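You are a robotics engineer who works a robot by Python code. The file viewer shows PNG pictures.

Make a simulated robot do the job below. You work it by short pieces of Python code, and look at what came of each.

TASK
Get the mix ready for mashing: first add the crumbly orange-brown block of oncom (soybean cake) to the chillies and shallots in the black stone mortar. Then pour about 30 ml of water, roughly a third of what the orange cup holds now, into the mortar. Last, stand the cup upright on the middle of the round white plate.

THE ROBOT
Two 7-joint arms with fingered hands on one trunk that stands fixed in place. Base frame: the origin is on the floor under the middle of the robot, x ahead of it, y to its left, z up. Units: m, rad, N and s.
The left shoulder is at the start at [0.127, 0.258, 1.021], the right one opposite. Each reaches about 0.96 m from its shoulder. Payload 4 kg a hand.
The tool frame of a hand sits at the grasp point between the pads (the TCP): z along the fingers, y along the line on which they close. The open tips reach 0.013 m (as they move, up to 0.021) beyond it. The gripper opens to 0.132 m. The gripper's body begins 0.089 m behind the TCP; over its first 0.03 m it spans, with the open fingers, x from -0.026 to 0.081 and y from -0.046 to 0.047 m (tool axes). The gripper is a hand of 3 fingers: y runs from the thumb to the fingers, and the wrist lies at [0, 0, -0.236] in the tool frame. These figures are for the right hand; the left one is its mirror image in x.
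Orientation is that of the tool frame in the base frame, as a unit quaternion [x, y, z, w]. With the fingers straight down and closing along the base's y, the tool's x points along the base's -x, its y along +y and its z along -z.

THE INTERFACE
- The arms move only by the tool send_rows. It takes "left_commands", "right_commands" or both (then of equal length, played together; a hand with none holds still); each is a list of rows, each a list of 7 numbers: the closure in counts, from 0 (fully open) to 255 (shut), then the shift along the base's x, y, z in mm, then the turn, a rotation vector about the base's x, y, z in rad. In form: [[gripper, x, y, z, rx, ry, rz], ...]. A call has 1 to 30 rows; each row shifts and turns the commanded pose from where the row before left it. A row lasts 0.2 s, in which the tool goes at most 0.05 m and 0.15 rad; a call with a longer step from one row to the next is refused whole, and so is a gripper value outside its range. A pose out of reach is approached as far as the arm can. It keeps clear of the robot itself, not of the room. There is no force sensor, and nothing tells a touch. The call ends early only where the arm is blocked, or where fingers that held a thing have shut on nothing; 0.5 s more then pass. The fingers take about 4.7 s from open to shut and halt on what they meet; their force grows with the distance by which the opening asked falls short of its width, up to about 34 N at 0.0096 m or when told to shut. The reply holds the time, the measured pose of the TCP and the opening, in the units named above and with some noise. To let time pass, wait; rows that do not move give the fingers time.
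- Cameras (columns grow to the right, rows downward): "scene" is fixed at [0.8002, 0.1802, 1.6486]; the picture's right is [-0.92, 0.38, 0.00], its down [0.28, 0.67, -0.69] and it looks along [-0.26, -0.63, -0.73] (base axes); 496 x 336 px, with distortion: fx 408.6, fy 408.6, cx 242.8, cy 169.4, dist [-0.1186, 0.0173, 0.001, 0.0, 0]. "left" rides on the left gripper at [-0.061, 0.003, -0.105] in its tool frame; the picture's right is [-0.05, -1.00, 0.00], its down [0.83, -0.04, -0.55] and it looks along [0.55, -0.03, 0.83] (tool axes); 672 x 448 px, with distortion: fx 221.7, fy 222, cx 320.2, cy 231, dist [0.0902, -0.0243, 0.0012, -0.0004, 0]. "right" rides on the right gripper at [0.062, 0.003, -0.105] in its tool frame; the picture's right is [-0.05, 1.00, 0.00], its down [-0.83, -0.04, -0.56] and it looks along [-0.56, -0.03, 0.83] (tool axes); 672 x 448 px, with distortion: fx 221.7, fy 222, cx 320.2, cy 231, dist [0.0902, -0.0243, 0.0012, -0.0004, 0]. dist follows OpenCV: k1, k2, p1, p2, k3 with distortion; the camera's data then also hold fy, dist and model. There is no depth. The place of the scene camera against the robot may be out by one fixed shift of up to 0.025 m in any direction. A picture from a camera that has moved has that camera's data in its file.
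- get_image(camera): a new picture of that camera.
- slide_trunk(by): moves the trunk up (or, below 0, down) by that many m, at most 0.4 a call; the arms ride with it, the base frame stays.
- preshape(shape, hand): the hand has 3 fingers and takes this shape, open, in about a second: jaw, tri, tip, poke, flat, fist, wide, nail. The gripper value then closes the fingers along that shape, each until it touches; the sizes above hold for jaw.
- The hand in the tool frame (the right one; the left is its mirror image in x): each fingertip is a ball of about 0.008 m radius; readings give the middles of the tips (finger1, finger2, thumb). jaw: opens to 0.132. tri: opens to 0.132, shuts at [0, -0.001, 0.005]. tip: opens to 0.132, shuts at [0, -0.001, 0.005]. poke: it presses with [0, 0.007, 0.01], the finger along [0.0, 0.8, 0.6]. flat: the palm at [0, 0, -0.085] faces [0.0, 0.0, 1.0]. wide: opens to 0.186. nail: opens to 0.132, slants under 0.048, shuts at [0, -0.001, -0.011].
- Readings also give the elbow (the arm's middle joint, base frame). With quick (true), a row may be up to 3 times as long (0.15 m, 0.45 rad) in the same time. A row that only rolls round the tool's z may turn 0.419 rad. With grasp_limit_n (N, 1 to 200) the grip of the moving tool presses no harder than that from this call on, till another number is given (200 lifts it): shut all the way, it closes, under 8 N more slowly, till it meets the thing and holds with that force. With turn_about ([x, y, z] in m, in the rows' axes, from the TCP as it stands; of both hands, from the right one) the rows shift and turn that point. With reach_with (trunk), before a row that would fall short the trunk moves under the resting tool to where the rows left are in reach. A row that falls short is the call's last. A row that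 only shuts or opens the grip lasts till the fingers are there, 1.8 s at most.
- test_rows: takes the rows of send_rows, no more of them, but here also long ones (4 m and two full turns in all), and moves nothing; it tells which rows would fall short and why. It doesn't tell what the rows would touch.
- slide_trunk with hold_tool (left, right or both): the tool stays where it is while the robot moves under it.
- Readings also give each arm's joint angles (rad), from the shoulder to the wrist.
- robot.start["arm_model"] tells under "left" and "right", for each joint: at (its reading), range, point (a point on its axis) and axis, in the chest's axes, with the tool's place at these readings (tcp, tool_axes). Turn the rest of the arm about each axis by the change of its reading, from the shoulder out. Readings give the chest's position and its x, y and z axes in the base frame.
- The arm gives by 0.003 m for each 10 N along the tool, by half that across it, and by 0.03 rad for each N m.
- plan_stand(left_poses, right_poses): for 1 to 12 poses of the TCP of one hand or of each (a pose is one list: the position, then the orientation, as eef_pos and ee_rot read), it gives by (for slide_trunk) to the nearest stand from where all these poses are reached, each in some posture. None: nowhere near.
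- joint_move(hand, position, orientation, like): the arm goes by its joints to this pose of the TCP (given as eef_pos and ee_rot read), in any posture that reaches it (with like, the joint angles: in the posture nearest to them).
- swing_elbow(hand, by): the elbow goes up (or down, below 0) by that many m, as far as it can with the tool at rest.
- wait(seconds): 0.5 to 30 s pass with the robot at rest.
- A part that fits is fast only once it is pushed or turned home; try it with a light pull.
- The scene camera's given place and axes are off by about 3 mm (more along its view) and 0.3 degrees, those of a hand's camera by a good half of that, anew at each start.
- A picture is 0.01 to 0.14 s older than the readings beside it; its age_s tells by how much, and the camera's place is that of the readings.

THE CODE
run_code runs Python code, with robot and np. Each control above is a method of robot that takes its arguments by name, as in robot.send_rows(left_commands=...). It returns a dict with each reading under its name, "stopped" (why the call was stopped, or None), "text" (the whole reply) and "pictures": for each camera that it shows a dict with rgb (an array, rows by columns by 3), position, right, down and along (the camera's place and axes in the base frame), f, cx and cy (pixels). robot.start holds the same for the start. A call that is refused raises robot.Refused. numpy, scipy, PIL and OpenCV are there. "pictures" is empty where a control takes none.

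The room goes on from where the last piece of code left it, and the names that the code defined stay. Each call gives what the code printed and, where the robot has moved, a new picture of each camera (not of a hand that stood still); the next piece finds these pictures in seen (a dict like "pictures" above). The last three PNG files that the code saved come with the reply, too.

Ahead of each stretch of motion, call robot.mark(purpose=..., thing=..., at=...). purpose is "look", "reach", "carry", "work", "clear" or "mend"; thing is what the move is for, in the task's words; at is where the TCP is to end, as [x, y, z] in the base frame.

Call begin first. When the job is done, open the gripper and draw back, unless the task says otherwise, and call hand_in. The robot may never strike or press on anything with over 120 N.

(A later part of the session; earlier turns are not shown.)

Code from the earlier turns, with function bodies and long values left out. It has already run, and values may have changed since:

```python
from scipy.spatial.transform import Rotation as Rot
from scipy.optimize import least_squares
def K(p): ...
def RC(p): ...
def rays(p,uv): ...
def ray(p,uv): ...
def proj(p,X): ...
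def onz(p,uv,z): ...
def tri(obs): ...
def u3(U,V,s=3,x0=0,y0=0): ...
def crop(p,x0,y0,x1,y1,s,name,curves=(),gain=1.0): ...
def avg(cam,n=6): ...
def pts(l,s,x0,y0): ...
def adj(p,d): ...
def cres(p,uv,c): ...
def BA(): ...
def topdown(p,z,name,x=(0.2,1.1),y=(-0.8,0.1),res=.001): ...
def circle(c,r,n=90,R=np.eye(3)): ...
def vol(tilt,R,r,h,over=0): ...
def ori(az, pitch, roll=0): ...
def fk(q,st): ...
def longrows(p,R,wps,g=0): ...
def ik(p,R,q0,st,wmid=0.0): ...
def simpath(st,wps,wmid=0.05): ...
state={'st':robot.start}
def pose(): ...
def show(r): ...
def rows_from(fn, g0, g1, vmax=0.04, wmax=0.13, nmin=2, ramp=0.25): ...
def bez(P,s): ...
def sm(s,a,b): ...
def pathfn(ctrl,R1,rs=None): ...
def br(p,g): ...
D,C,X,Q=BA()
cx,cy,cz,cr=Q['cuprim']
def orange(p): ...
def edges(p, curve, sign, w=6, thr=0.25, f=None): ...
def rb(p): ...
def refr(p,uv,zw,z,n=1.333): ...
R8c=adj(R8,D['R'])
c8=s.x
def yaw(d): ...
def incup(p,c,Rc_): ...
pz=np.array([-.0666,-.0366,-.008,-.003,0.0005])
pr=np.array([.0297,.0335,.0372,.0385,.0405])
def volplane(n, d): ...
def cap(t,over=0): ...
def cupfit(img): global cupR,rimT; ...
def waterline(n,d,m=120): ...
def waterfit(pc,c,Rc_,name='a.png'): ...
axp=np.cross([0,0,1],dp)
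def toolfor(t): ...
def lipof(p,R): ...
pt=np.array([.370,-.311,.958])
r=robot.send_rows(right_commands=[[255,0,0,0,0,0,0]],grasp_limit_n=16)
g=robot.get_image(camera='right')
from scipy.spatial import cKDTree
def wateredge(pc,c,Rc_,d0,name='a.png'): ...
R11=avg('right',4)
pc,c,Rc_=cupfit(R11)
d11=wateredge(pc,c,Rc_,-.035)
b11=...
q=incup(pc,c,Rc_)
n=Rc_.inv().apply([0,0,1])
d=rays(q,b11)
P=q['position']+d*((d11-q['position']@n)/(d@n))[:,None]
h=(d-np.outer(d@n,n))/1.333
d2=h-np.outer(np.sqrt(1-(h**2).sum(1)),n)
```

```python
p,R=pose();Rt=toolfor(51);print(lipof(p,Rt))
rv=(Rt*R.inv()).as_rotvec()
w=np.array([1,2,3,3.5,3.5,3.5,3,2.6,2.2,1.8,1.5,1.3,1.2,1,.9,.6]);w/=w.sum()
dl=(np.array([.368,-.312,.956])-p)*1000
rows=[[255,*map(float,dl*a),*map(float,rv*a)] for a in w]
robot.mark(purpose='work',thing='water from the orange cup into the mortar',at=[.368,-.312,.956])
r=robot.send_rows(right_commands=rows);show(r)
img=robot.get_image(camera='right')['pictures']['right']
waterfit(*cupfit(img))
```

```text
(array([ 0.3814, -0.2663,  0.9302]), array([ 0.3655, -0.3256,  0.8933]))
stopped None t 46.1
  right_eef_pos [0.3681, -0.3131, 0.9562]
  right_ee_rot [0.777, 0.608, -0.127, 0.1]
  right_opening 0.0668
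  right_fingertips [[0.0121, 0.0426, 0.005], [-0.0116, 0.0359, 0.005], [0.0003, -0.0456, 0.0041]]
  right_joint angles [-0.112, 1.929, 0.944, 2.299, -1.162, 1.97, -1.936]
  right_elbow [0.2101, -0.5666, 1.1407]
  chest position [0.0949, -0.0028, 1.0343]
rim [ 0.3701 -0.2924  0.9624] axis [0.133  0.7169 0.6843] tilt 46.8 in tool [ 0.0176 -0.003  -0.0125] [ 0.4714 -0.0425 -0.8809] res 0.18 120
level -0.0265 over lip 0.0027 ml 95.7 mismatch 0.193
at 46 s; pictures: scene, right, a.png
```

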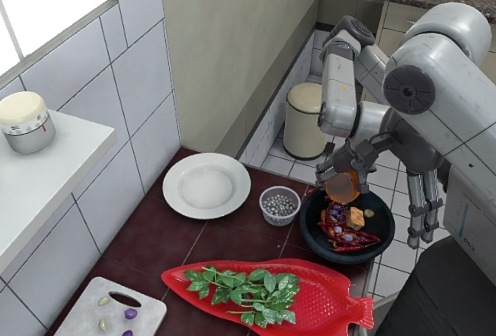

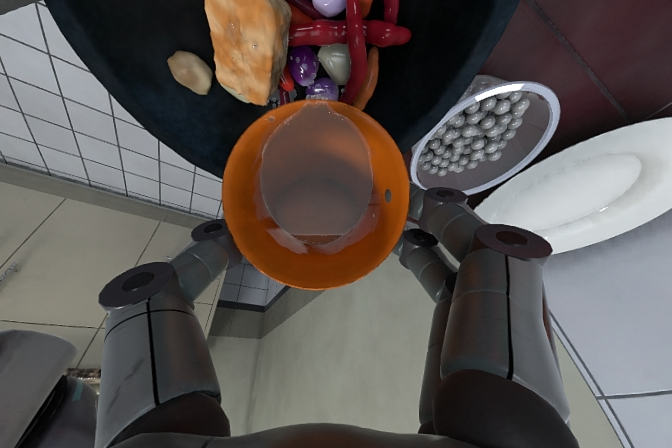

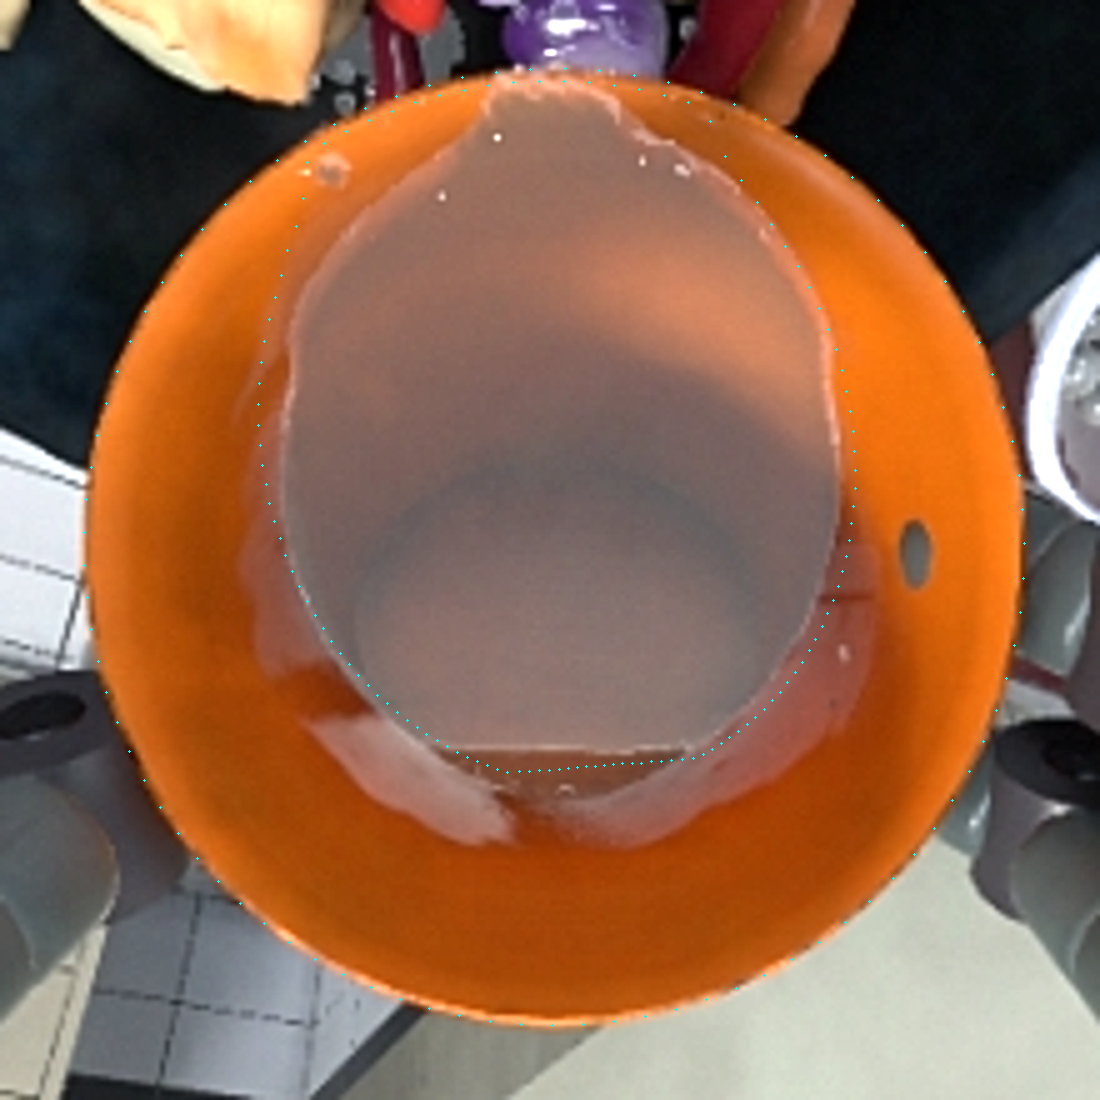

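```python
img2=robot.get_image(camera='right')['pictures']['right']
# cup pose in the hand from the calm picture: rim plus floor circle
p11=np.array([0.3705,-0.3127,0.9585]);Rt11=Rot.from_quat([0.786,0.606,0.096,-0.072]);pc11=adj(R11,D['R'])
e11=edges(pc11,circle(c,.0417,120,Rc_.as_matrix()),-1,f=rb(pc11))
def f(x):
    Rn=Rc_*Rot.from_rotvec([x[3],x[4],0]);q=incup(pc11,c+x[:3],Rn);n=Rn.inv().apply([0,0,1]);d=rays(q,b11);P=q['position']+d*((d11-q['position']@n)/(d@n))[:,None]
    h=(d-np.outer(d@n,n))/1.333;d2=h-np.outer(np.sqrt(1-(h**2).sum(1)),n);B=P+d2*((pz[0]-P[:,2])/d2[:,2])[:,None]
    return np.r_[cres(q,e11,np.array([0,0,0,.0417])),(np.linalg.norm(B[:,:2],axis=1)-.0297)*5e3]
s=least_squares(f,np.zeros(5),loss='soft_l1',f_scale=.4,x_scale=.001);print(s.x)
cF=c+s.x[:3];RF=Rc_*Rot.from_rotvec([*s.x[3:],0])
rimT=Rt11.inv().apply(cF-p11);cupR=Rt11.inv()*RF;qF=incup(pc11,cF,RF);print(rimT,cupR.apply([0,0,1]))
def view(img,name,d=None):
    q=dict(qF);q['rgb']=img['rgb'];n=RC(qF)@RC(adj(img,D['R'])).T@[0,0,1.];n/=np.linalg.norm(n)
    cv=[circle([0,0,0],.0417),circle([0,0,pz[0]],pr[0],40)]+([waterline(n,d)] if d else [])
    if name:crop(q,205,85,425,305,5,name,cv,1.6)
    return q,n
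def chord(img,l,name=None):
    q,n=view(img,None);P=np.array([onz(q,u,pz[0]) for u in pts(l,5,205,85)]);d=(P@n).mean()
    print('tilt %.1f'%np.degrees(np.arccos(n[2])),'levels',P@n,'over lip %.4f'%(d+np.hypot(n[0],n[1])*pr[-1]-n[2]*pz[-1]),'ml %.1f'%volplane(n,d));view(img,name,d)
chord(img,[(450,747),(570,749),(685,748)],'a.png')
view(img2,'b.png');
```

```text
[ 0.0002 -0.0007 -0.      0.0222 -0.0349]
[ 0.0189 -0.0007 -0.0106] [ 0.4984  0.0363 -0.8662]
tilt 48.6 levels [-0.0281 -0.0276 -0.0276] over lip 0.0023 ml 86.0
at 49 s; pictures: a.png, b.png
```

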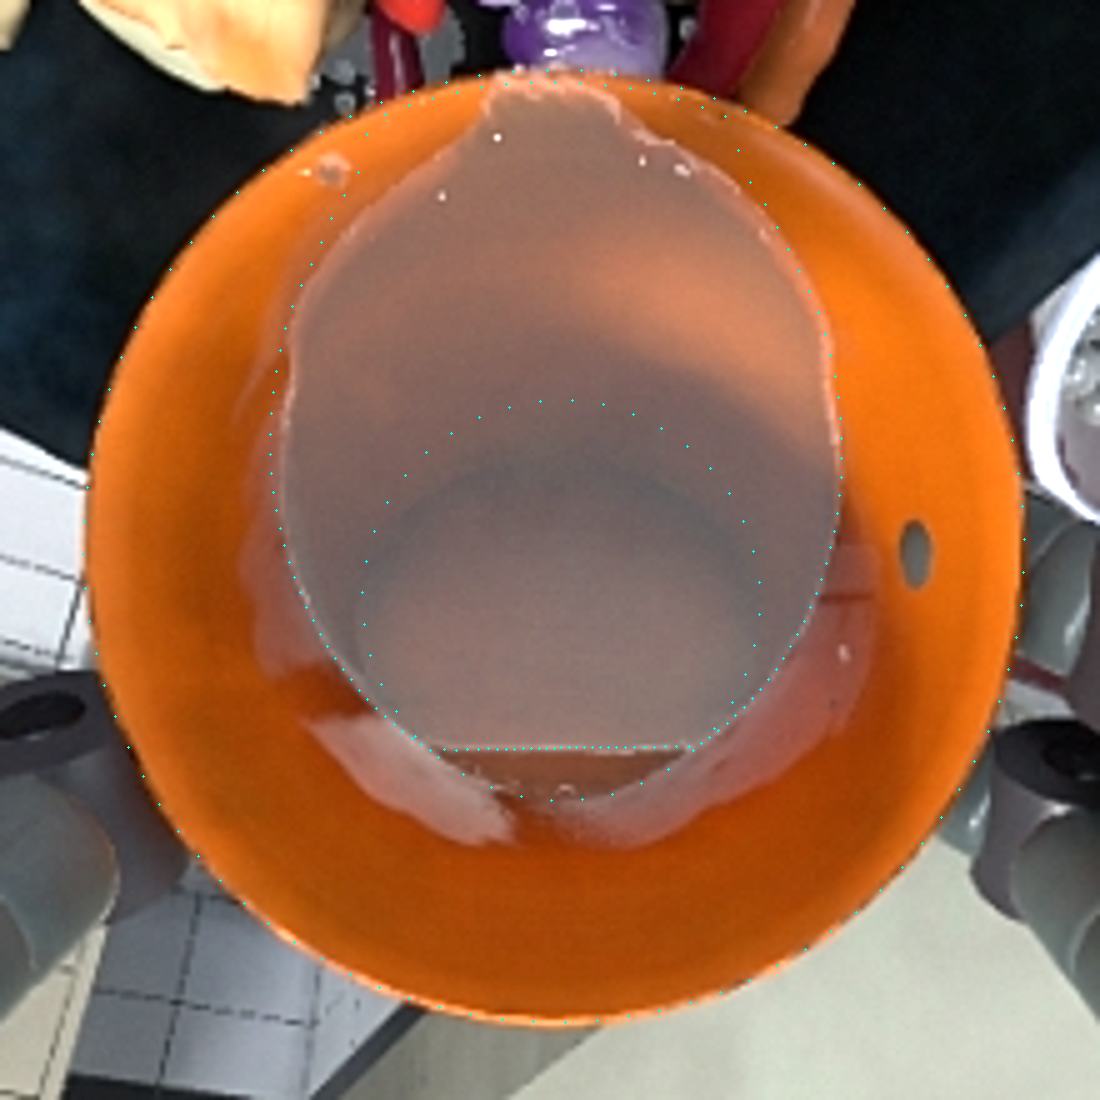

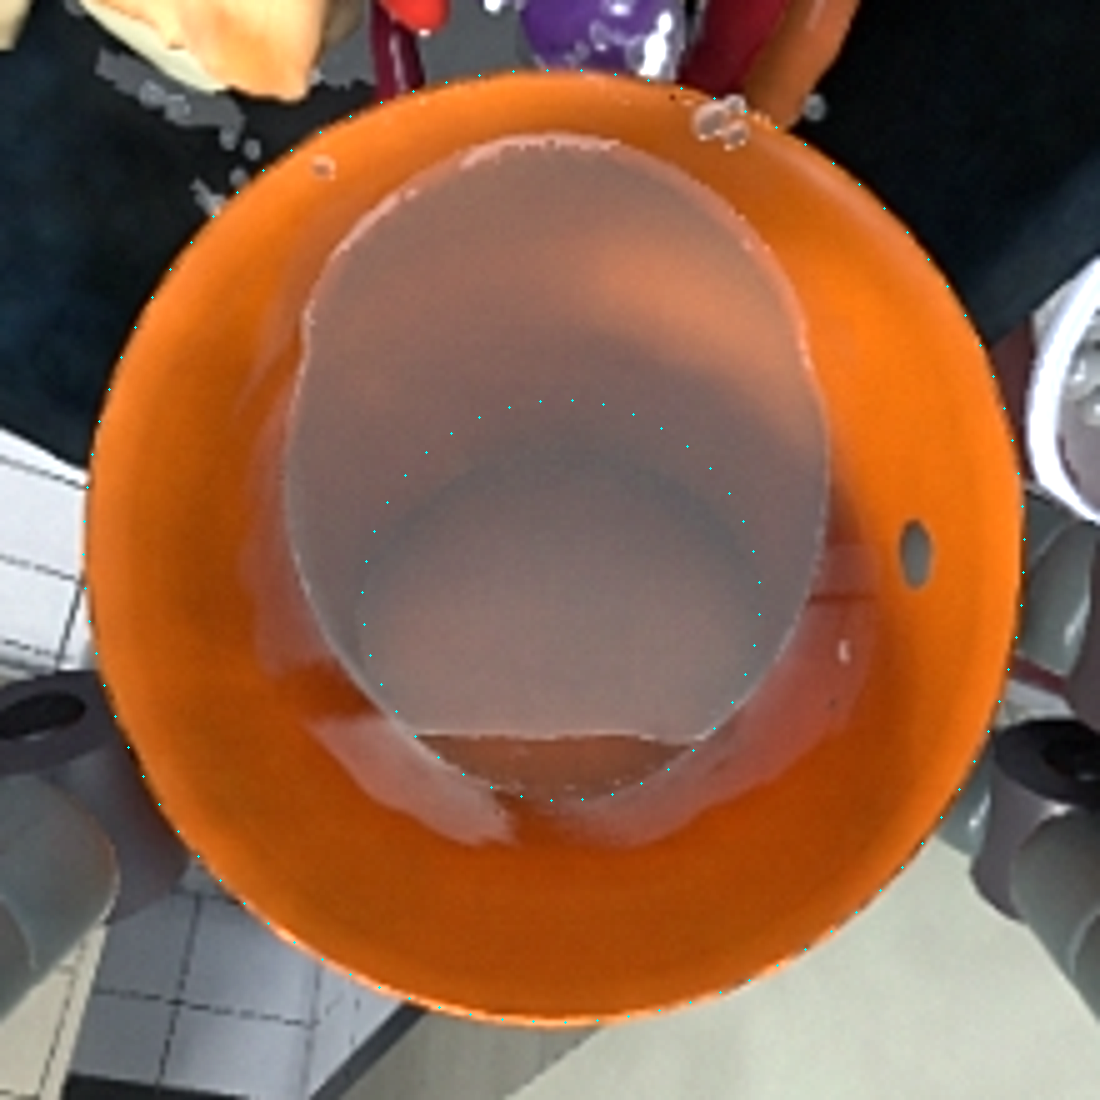

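```python
img3=avg('right',3)
chord(img2,[(440,735),(570,737),(685,740)])
def sidefit(img,d0,name=None):
    q,n=view(img,None);e=edges(q,waterline(n,d0,120),1,7,f=orange(q),thr=.15)
    e=e[(e[:,1]<205)]
    ds=np.arange(d0-.004,d0+.004,.0002);sc=[np.minimum(cKDTree(proj(q,waterline(n,x,720))).query(e)[0],2.5).mean() for x in ds];d=ds[np.argmin(sc)]
    print('side: tilt %.1f level %.4f ml %.1f res %.2f'%(np.degrees(np.arccos(n[2])),d,volplane(n,d),min(sc)));view(img,name,d)
sidefit(img3,-.03,'a.png');sidefit(R11,-.035)
L12=avg('left',3);crop(L12,335,115,475,245,7,'b.png',gain=2.0);
```

```text
right pos sd [0. 0. 0.] ax sd [0. 0. 0.]
tilt 48.6 levels [-0.0294 -0.029  -0.0285] over lip 0.0010 ml 80.0
side: tilt 48.6 level -0.0300 ml 75.0 res 0.93
side: tilt 16.2 level -0.0352 ml 94.6 res 0.42
left pos sd [0. 0. 0.] ax sd [0. 0. 0.]
at 54 s; pictures: a.png, b.png
```

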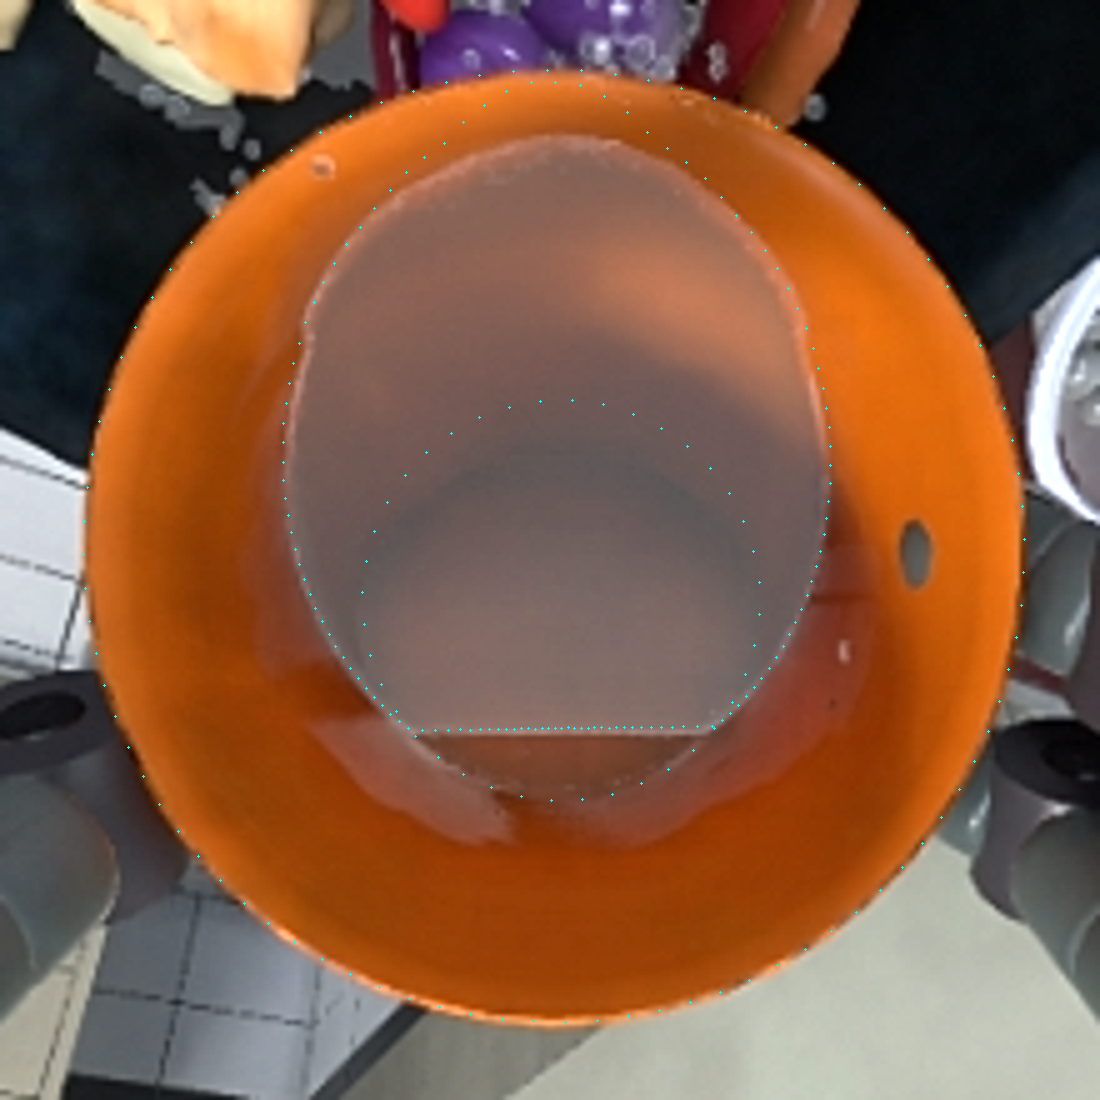

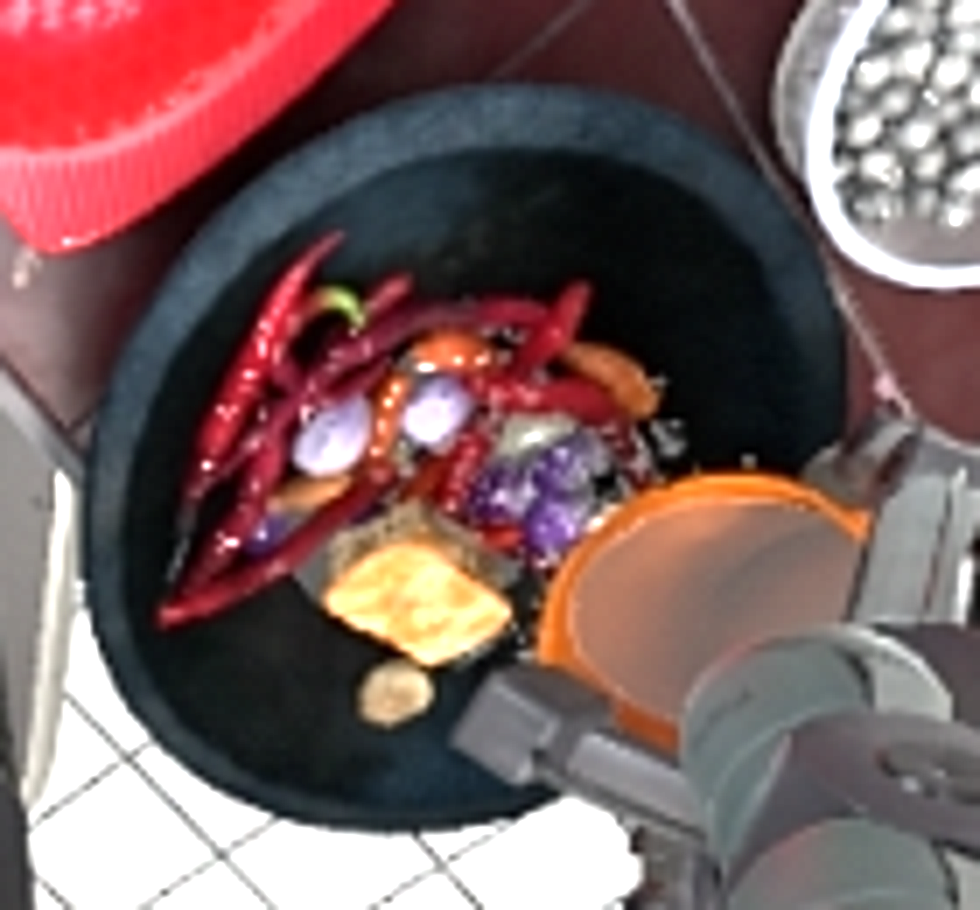

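```python
w=np.array([.2,.3,.3,.2])
rows=[[255,0,12*a,1*a,*map(float,axp*np.radians(3.4)*a)] for a in map(float,w)]
t=robot.test_rows(right_commands=rows);print(t['text'])
if t['text'].startswith('every'):
    r=robot.send_rows(right_commands=rows);show(r)
    img4=robot.get_image(camera='right')['pictures']['right'];view(img4,'a.png')
    r=robot.wait(seconds=2.0);show(r)
    img5=robot.get_image(camera='right')['pictures']['right'];sidefit(img5,-.0315,'b.png')
    crop(robot.get_image(camera='left')['pictures']['left'],335,115,475,245,7,'c.png',gain=2.0)
```

```text
every row is in reach
right fingertips at the last pose, as now bent (base frame): [[0.411, -0.3, 0.947], [0.4, -0.32, 0.956], [0.324, -0.29, 0.952]]
stopped None t 58.8
  right_eef_pos [0.3677, -0.3006, 0.955]
  right_ee_rot [0.772, 0.605, -0.152, 0.121]
  right_opening 0.0668
  right_fingertips [[0.0121, 0.0426, 0.005], [-0.0116, 0.0359, 0.005], [0.0003, -0.0456, 0.0041]]
  right_joint angles [-0.01, 2.07, 0.817, 2.297, -1.11, 1.901, -1.915]
  right_elbow [0.2127, -0.5431, 1.1819]
  chest position [0.0956, -0.0022, 1.0339]
stopped None t 61.1
  right_eef_pos [0.3673, -0.3007, 0.9553]
  right_ee_rot [0.772, 0.605, -0.151, 0.121]
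  right_opening 0.0668
  right_fingertips [[0.0121, 0.0426, 0.005], [-0.0116, 0.0359, 0.005], [0.0003, -0.0456, 0.0041]]
  right_joint angles [-0.01, 2.068, 0.819, 2.297, -1.11, 1.901, -1.915]
  right_elbow [0.2133, -0.5444, 1.1818]
  chest position [0.0951, -0.0023, 1.0341]
side: tilt 52.4 level -0.0305 ml 65.8 res 1.18
at 62 s; pictures: scene, right, a.png, b.png, c.png
```

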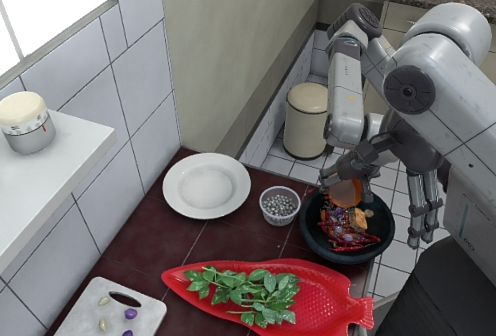

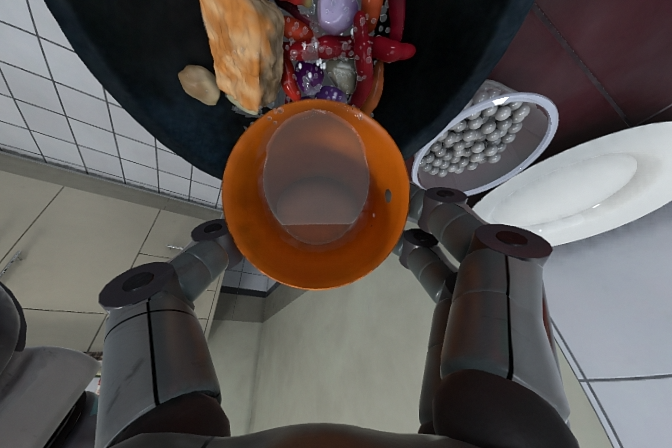

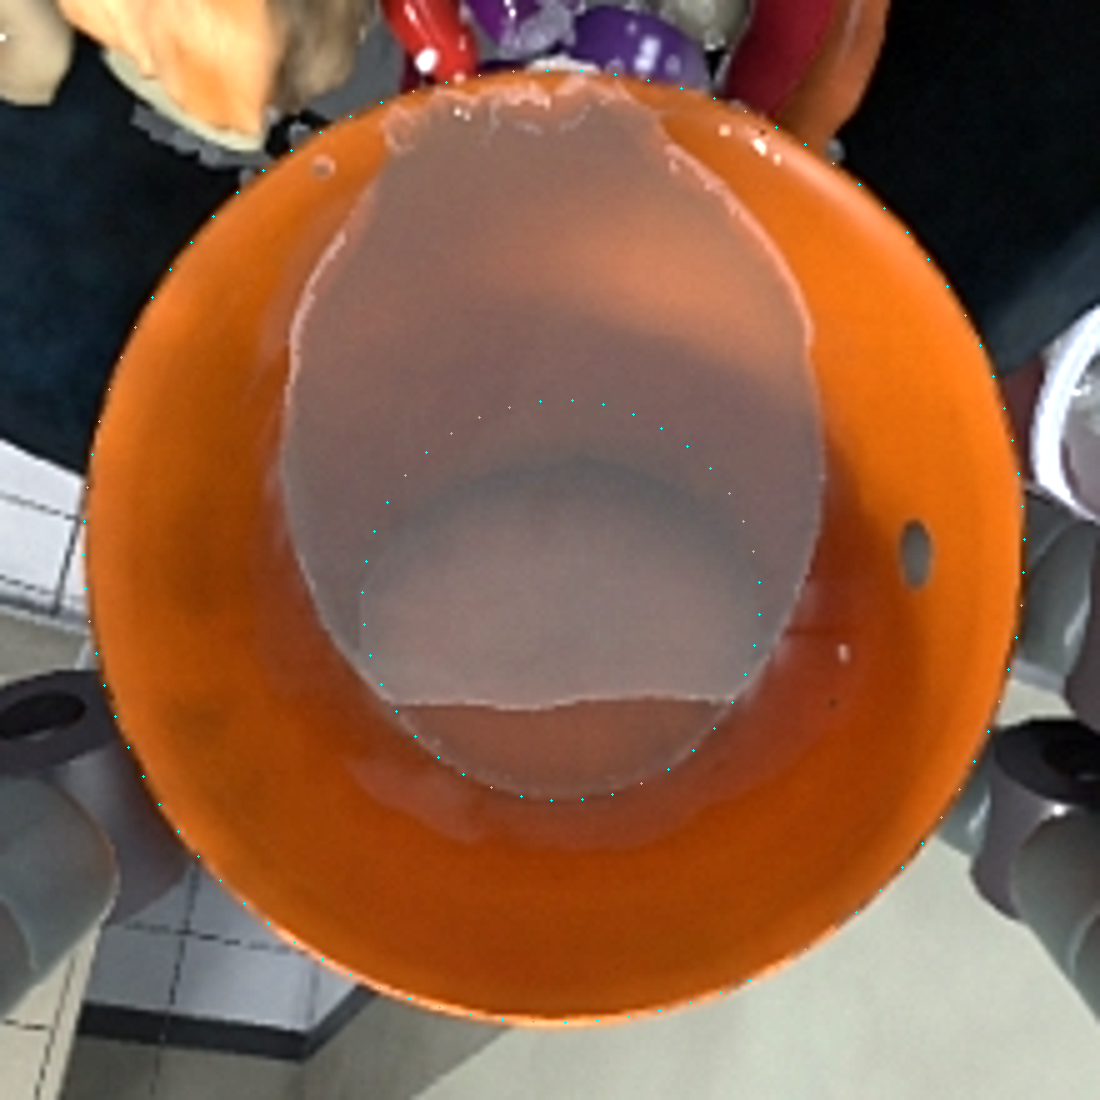

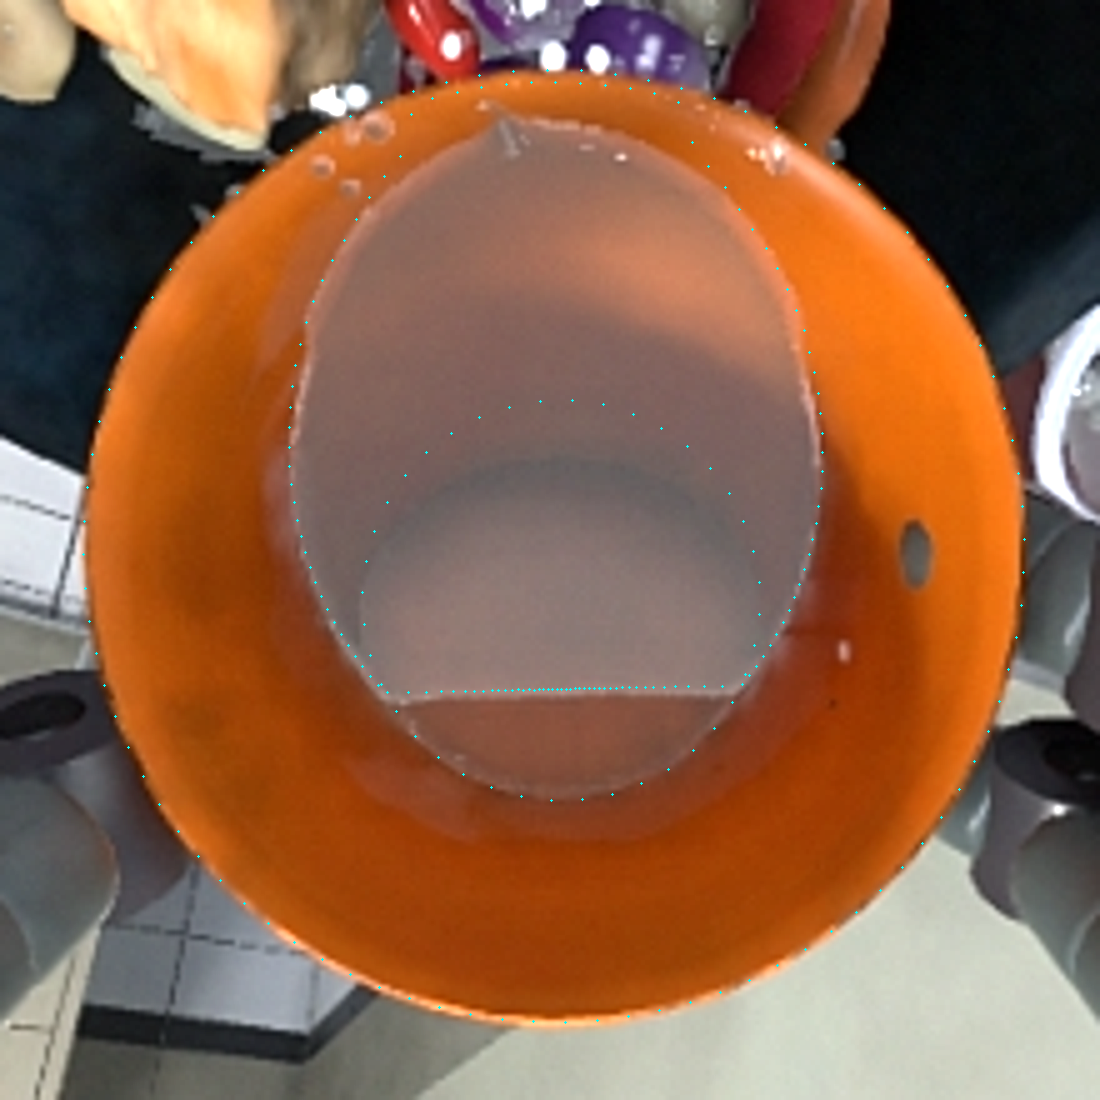

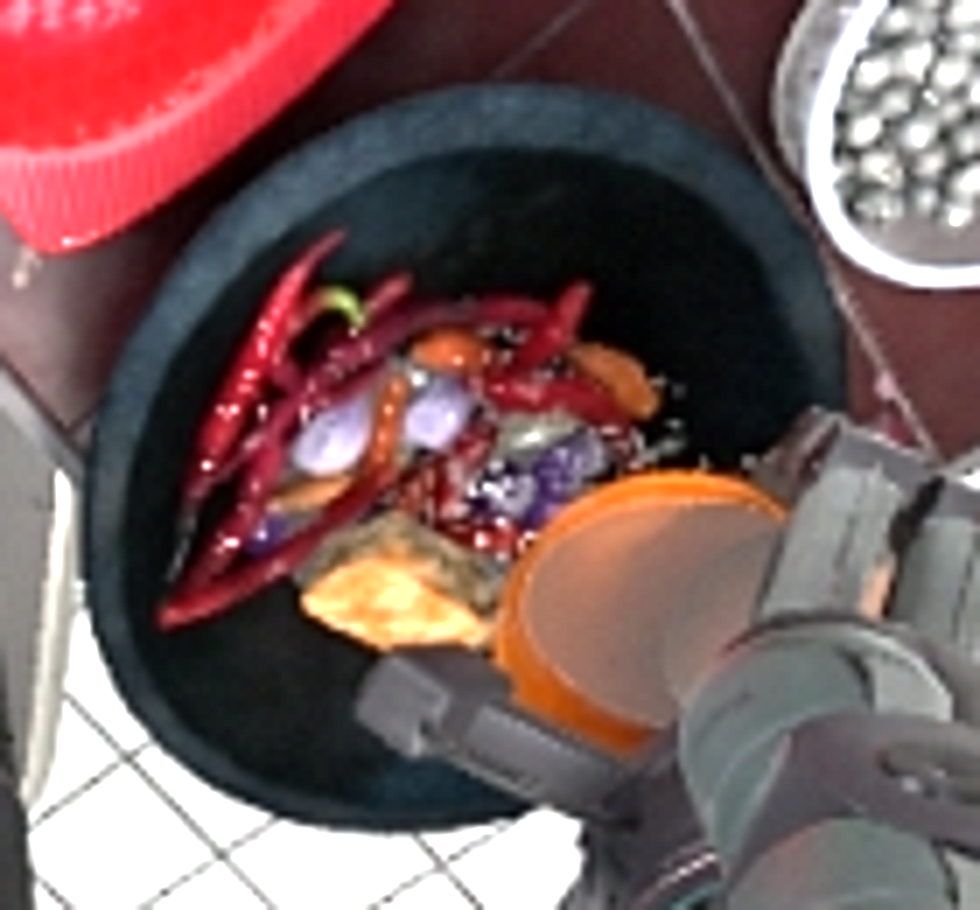

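```python
sidefit(robot.get_image(camera='right')['pictures']['right'],-.031)
pu=[.372,-.298,.963]
rows=rows_from(pathfn([pu],toolfor(0)),255,255,wmax=.085,ramp=.3);print(len(rows))
t=robot.test_rows(right_commands=rows);print(t['text'])
if t['text'].startswith('every'):
    robot.mark(purpose='work',thing='water from the orange cup into the mortar',at=pu)
    r=robot.send_rows(right_commands=rows);show(r)
    sidefit(robot.get_image(camera='right')['pictures']['right'],-.045,'a.png')
```

```text
side: tilt 52.4 level -0.0308 ml 64.4 res 1.05
16
every row is in reach
right fingertips at the last pose, as now bent (base frame): [[0.416, -0.295, 0.967], [0.405, -0.314, 0.955], [0.329, -0.283, 0.959]]
stopped None t 69.2
  right_eef_pos [0.3714, -0.2971, 0.9644]
  right_ee_rot [0.762, 0.594, 0.214, -0.142]
  right_opening 0.0668
  right_fingertips [[0.0121, 0.0426, 0.005], [-0.0116, 0.0359, 0.005], [0.0003, -0.0456, 0.0041]]
  right_joint angles [0.162, 1.18, 0.845, 2.327, -1.124, 1.838, -2.147]
  right_elbow [0.1252, -0.5788, 0.9113]
  chest position [0.0935, -0.0016, 1.0336]
side: tilt 0.2 level -0.0426 ml 73.6 res 0.42
at 69 s; pictures: scene, right, a.png
```

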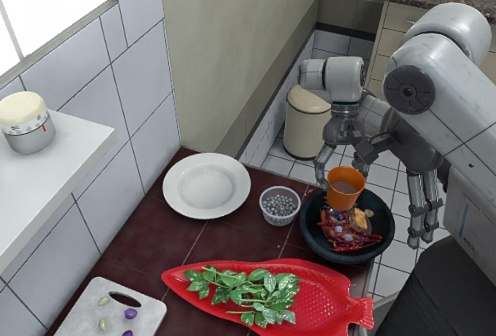

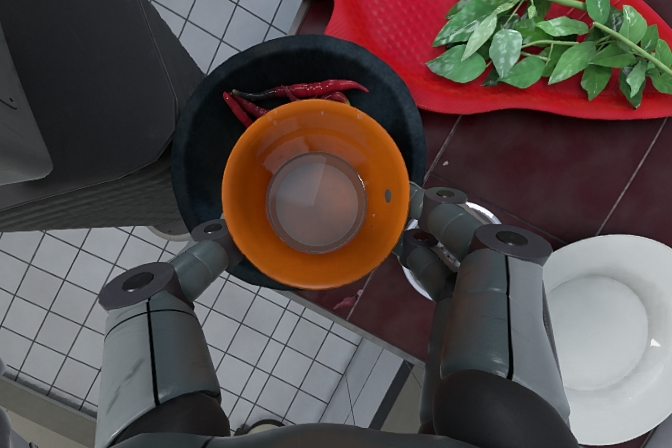

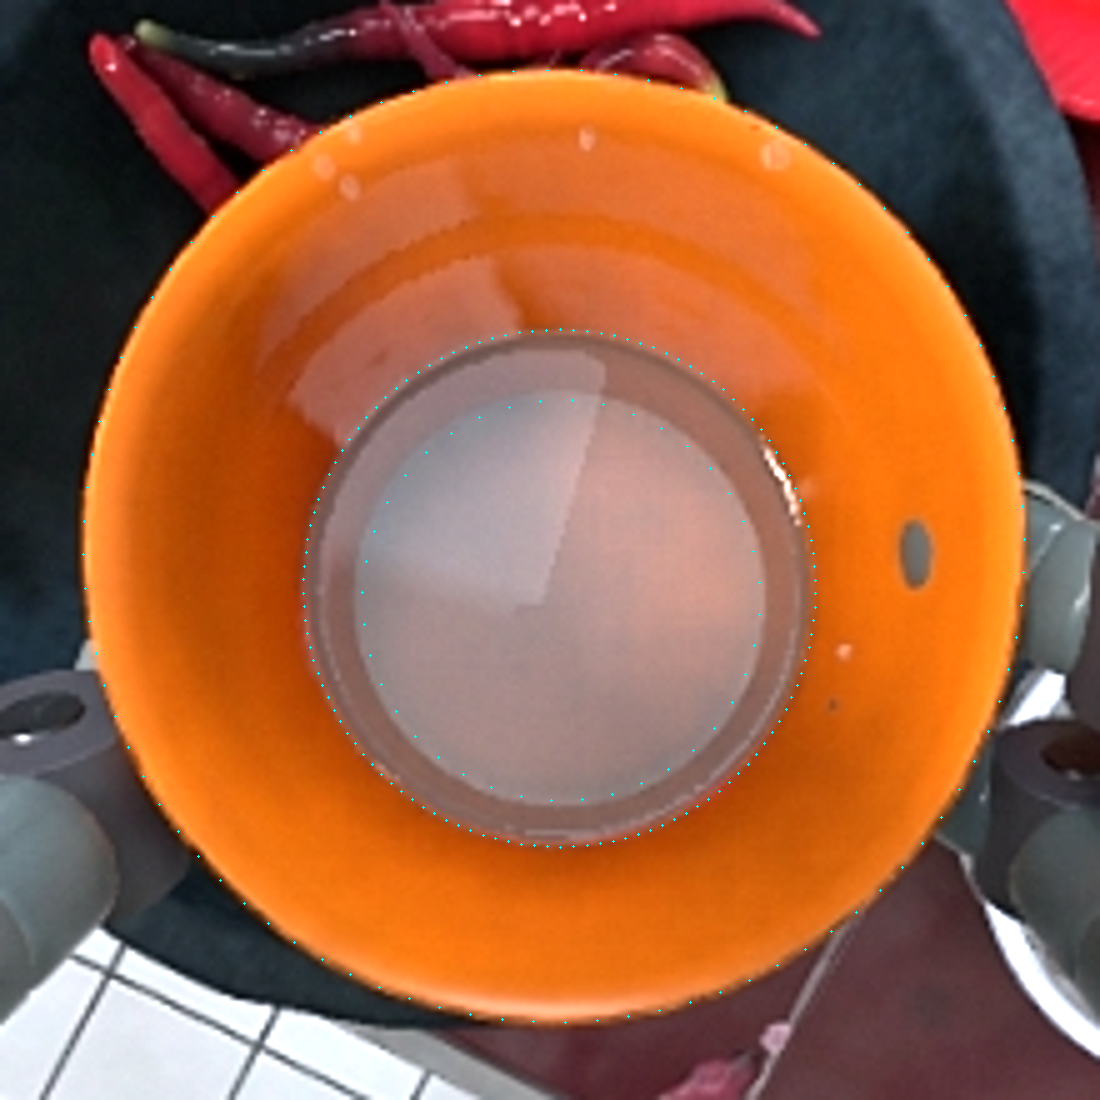

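```python
R13=avg('right',8);S13=avg('scene',10);L13=avg('left',10)
p,R=pose();c13=p+R.apply(rimT);Rc13=R*cupR
sidefit(R13,-.044)
qS=incup(adj(S13,D['S']),c13,Rc13);qL=incup(adj(L13,D['L']),c13,Rc13)
cv=[circle([0,0,0],.041,50)]+[circle([0,0,z],np.interp(z,pz,pr),40) for z in(-.0366,-.0426,-.0457)]
uS=proj(qS,[0,0,0])[0].astype(int);uL=proj(qL,[0,0,0])[0].astype(int);print(uS,uL)
crop(qS,uS[0]-28,uS[1]-22,uS[0]+28,uS[1]+38,16,'a.png',cv,1.5)
crop(qL,uL[0]-42,uL[1]-42,uL[0]+35,uL[1]+30,13,'b.png',cv,1.5)
q0=incup(C['S'],np.array([cx,cy,cz]),Rot.identity());u0=proj(q0,[0,0,0])[0].astype(int);print(u0)
crop(q0,u0[0]-28,u0[1]-22,u0[0]+28,u0[1]+38,16,'c.png',cv,1.5);
```

```text
right pos sd [0. 0. 0.] ax sd [0. 0. 0.]
scene pos sd [0. 0. 0.] ax sd [0. 0. 0.]
left pos sd [0. 0. 0.] ax sd [0. 0. 0.]
side: tilt 0.2 level -0.0428 ml 72.9 res 0.26
[346 179] [438 212]
[133 244]
at 71 s; pictures: a.png, b.png, c.png
```

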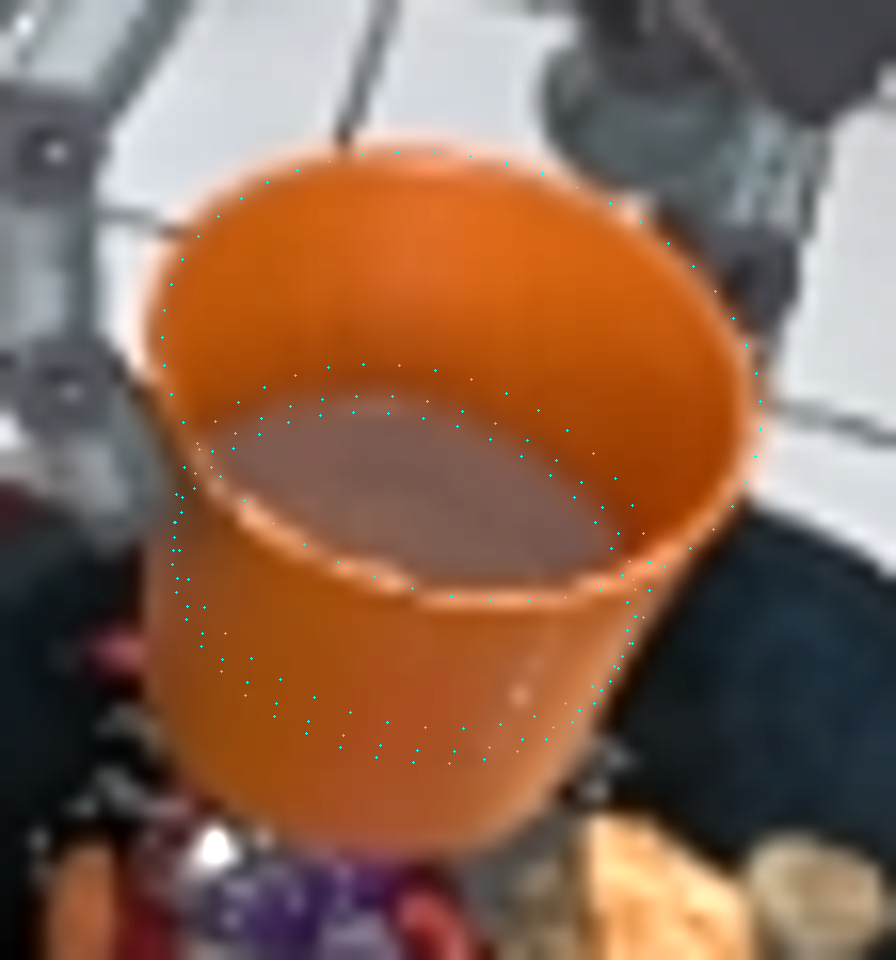

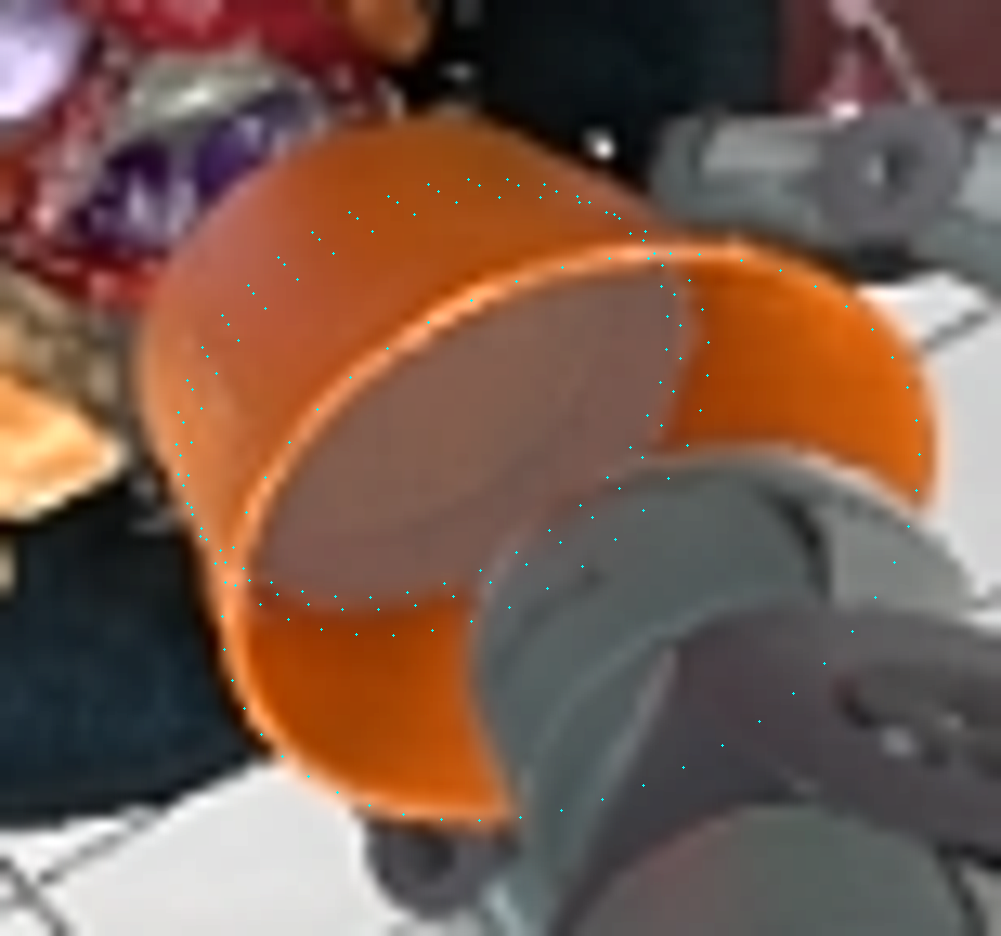

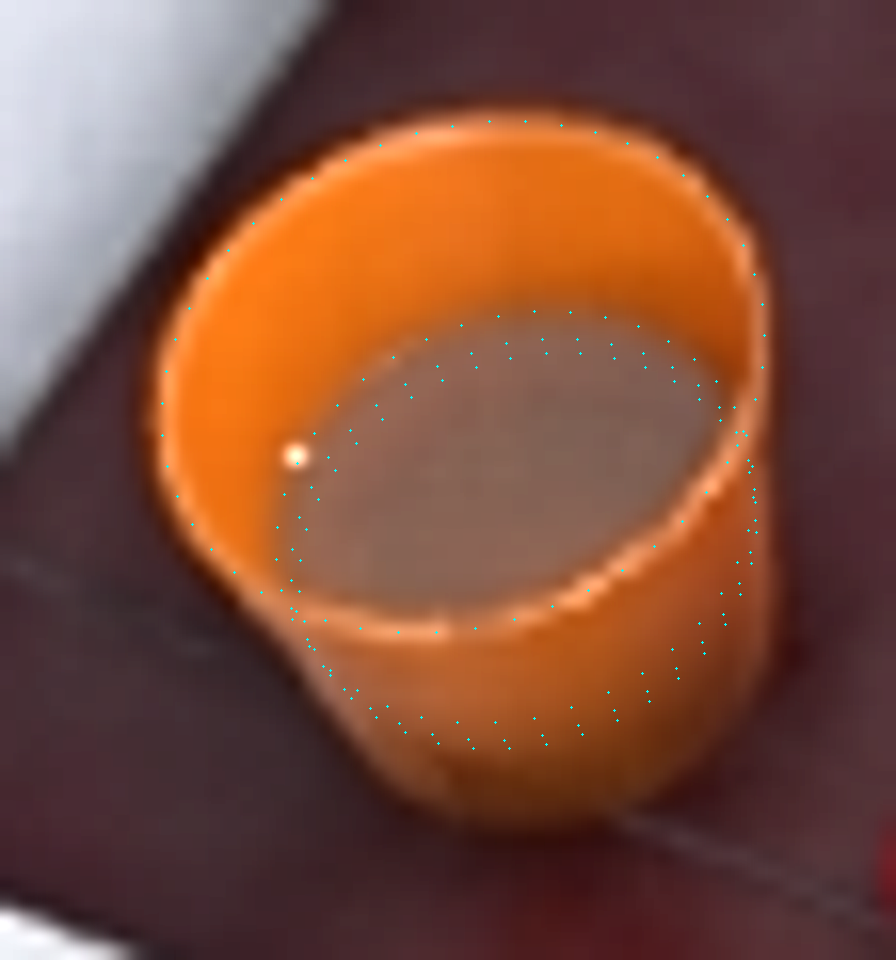

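```python
p,R=pose();Rt=toolfor(55.0);tg=np.array([.368,-.299,.956]);print(lipof(tg,Rt))
rv=(Rt*R.inv()).as_rotvec()
w=np.array([1,2.5,4,5,5,5,5,5,4.5,4,3.3,2.7,2.2,1.8,1.4,1.1,.9,.6]);w/=w.sum()
rows=[[255,*map(float,(tg-p)*1000*a),*map(float,rv*a)] for a in w]
t=robot.test_rows(right_commands=rows);print(t['text'])
if t['text'].startswith('every'):
    robot.mark(purpose='work',thing='water from the orange cup into the mortar',at=[float(v) for v in tg])
    r=robot.send_rows(right_commands=rows);show(r)
    r=robot.wait(seconds=2.0);state['st']=r
    img6=robot.get_image(camera='right')['pictures']['right'];sidefit(img6,-.0315,'b.png')
    crop(robot.get_image(camera='left')['pictures']['left'],335,115,475,245,7,'c.png',gain=2.0)
```

```text
(array([ 0.3783, -0.2551,  0.924 ]), array([ 0.3617, -0.3168,  0.8914]))
every row is in reach
right fingertips at the last pose, as now bent (base frame): [[0.412, -0.3, 0.947], [0.401, -0.32, 0.957], [0.325, -0.29, 0.951]]
stopped None t 74.6
  right_eef_pos [0.3689, -0.3, 0.9554]
  right_ee_rot [0.767, 0.605, -0.162, 0.139]
  right_opening 0.0668
  right_fingertips [[0.0121, 0.0426, 0.005], [-0.0116, 0.0359, 0.005], [0.0003, -0.0456, 0.0041]]
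  right_joint angles [0.129, 2.187, 0.654, 2.302, -1.079, 1.808, -1.958]
  right_elbow [0.201, -0.5273, 1.2209]
  chest position [0.0948, -0.0016, 1.0356]
side: tilt 54.5 level -0.0315 ml 57.6 res 1.14
at 78 s; pictures: scene, right, b.png, c.png
```

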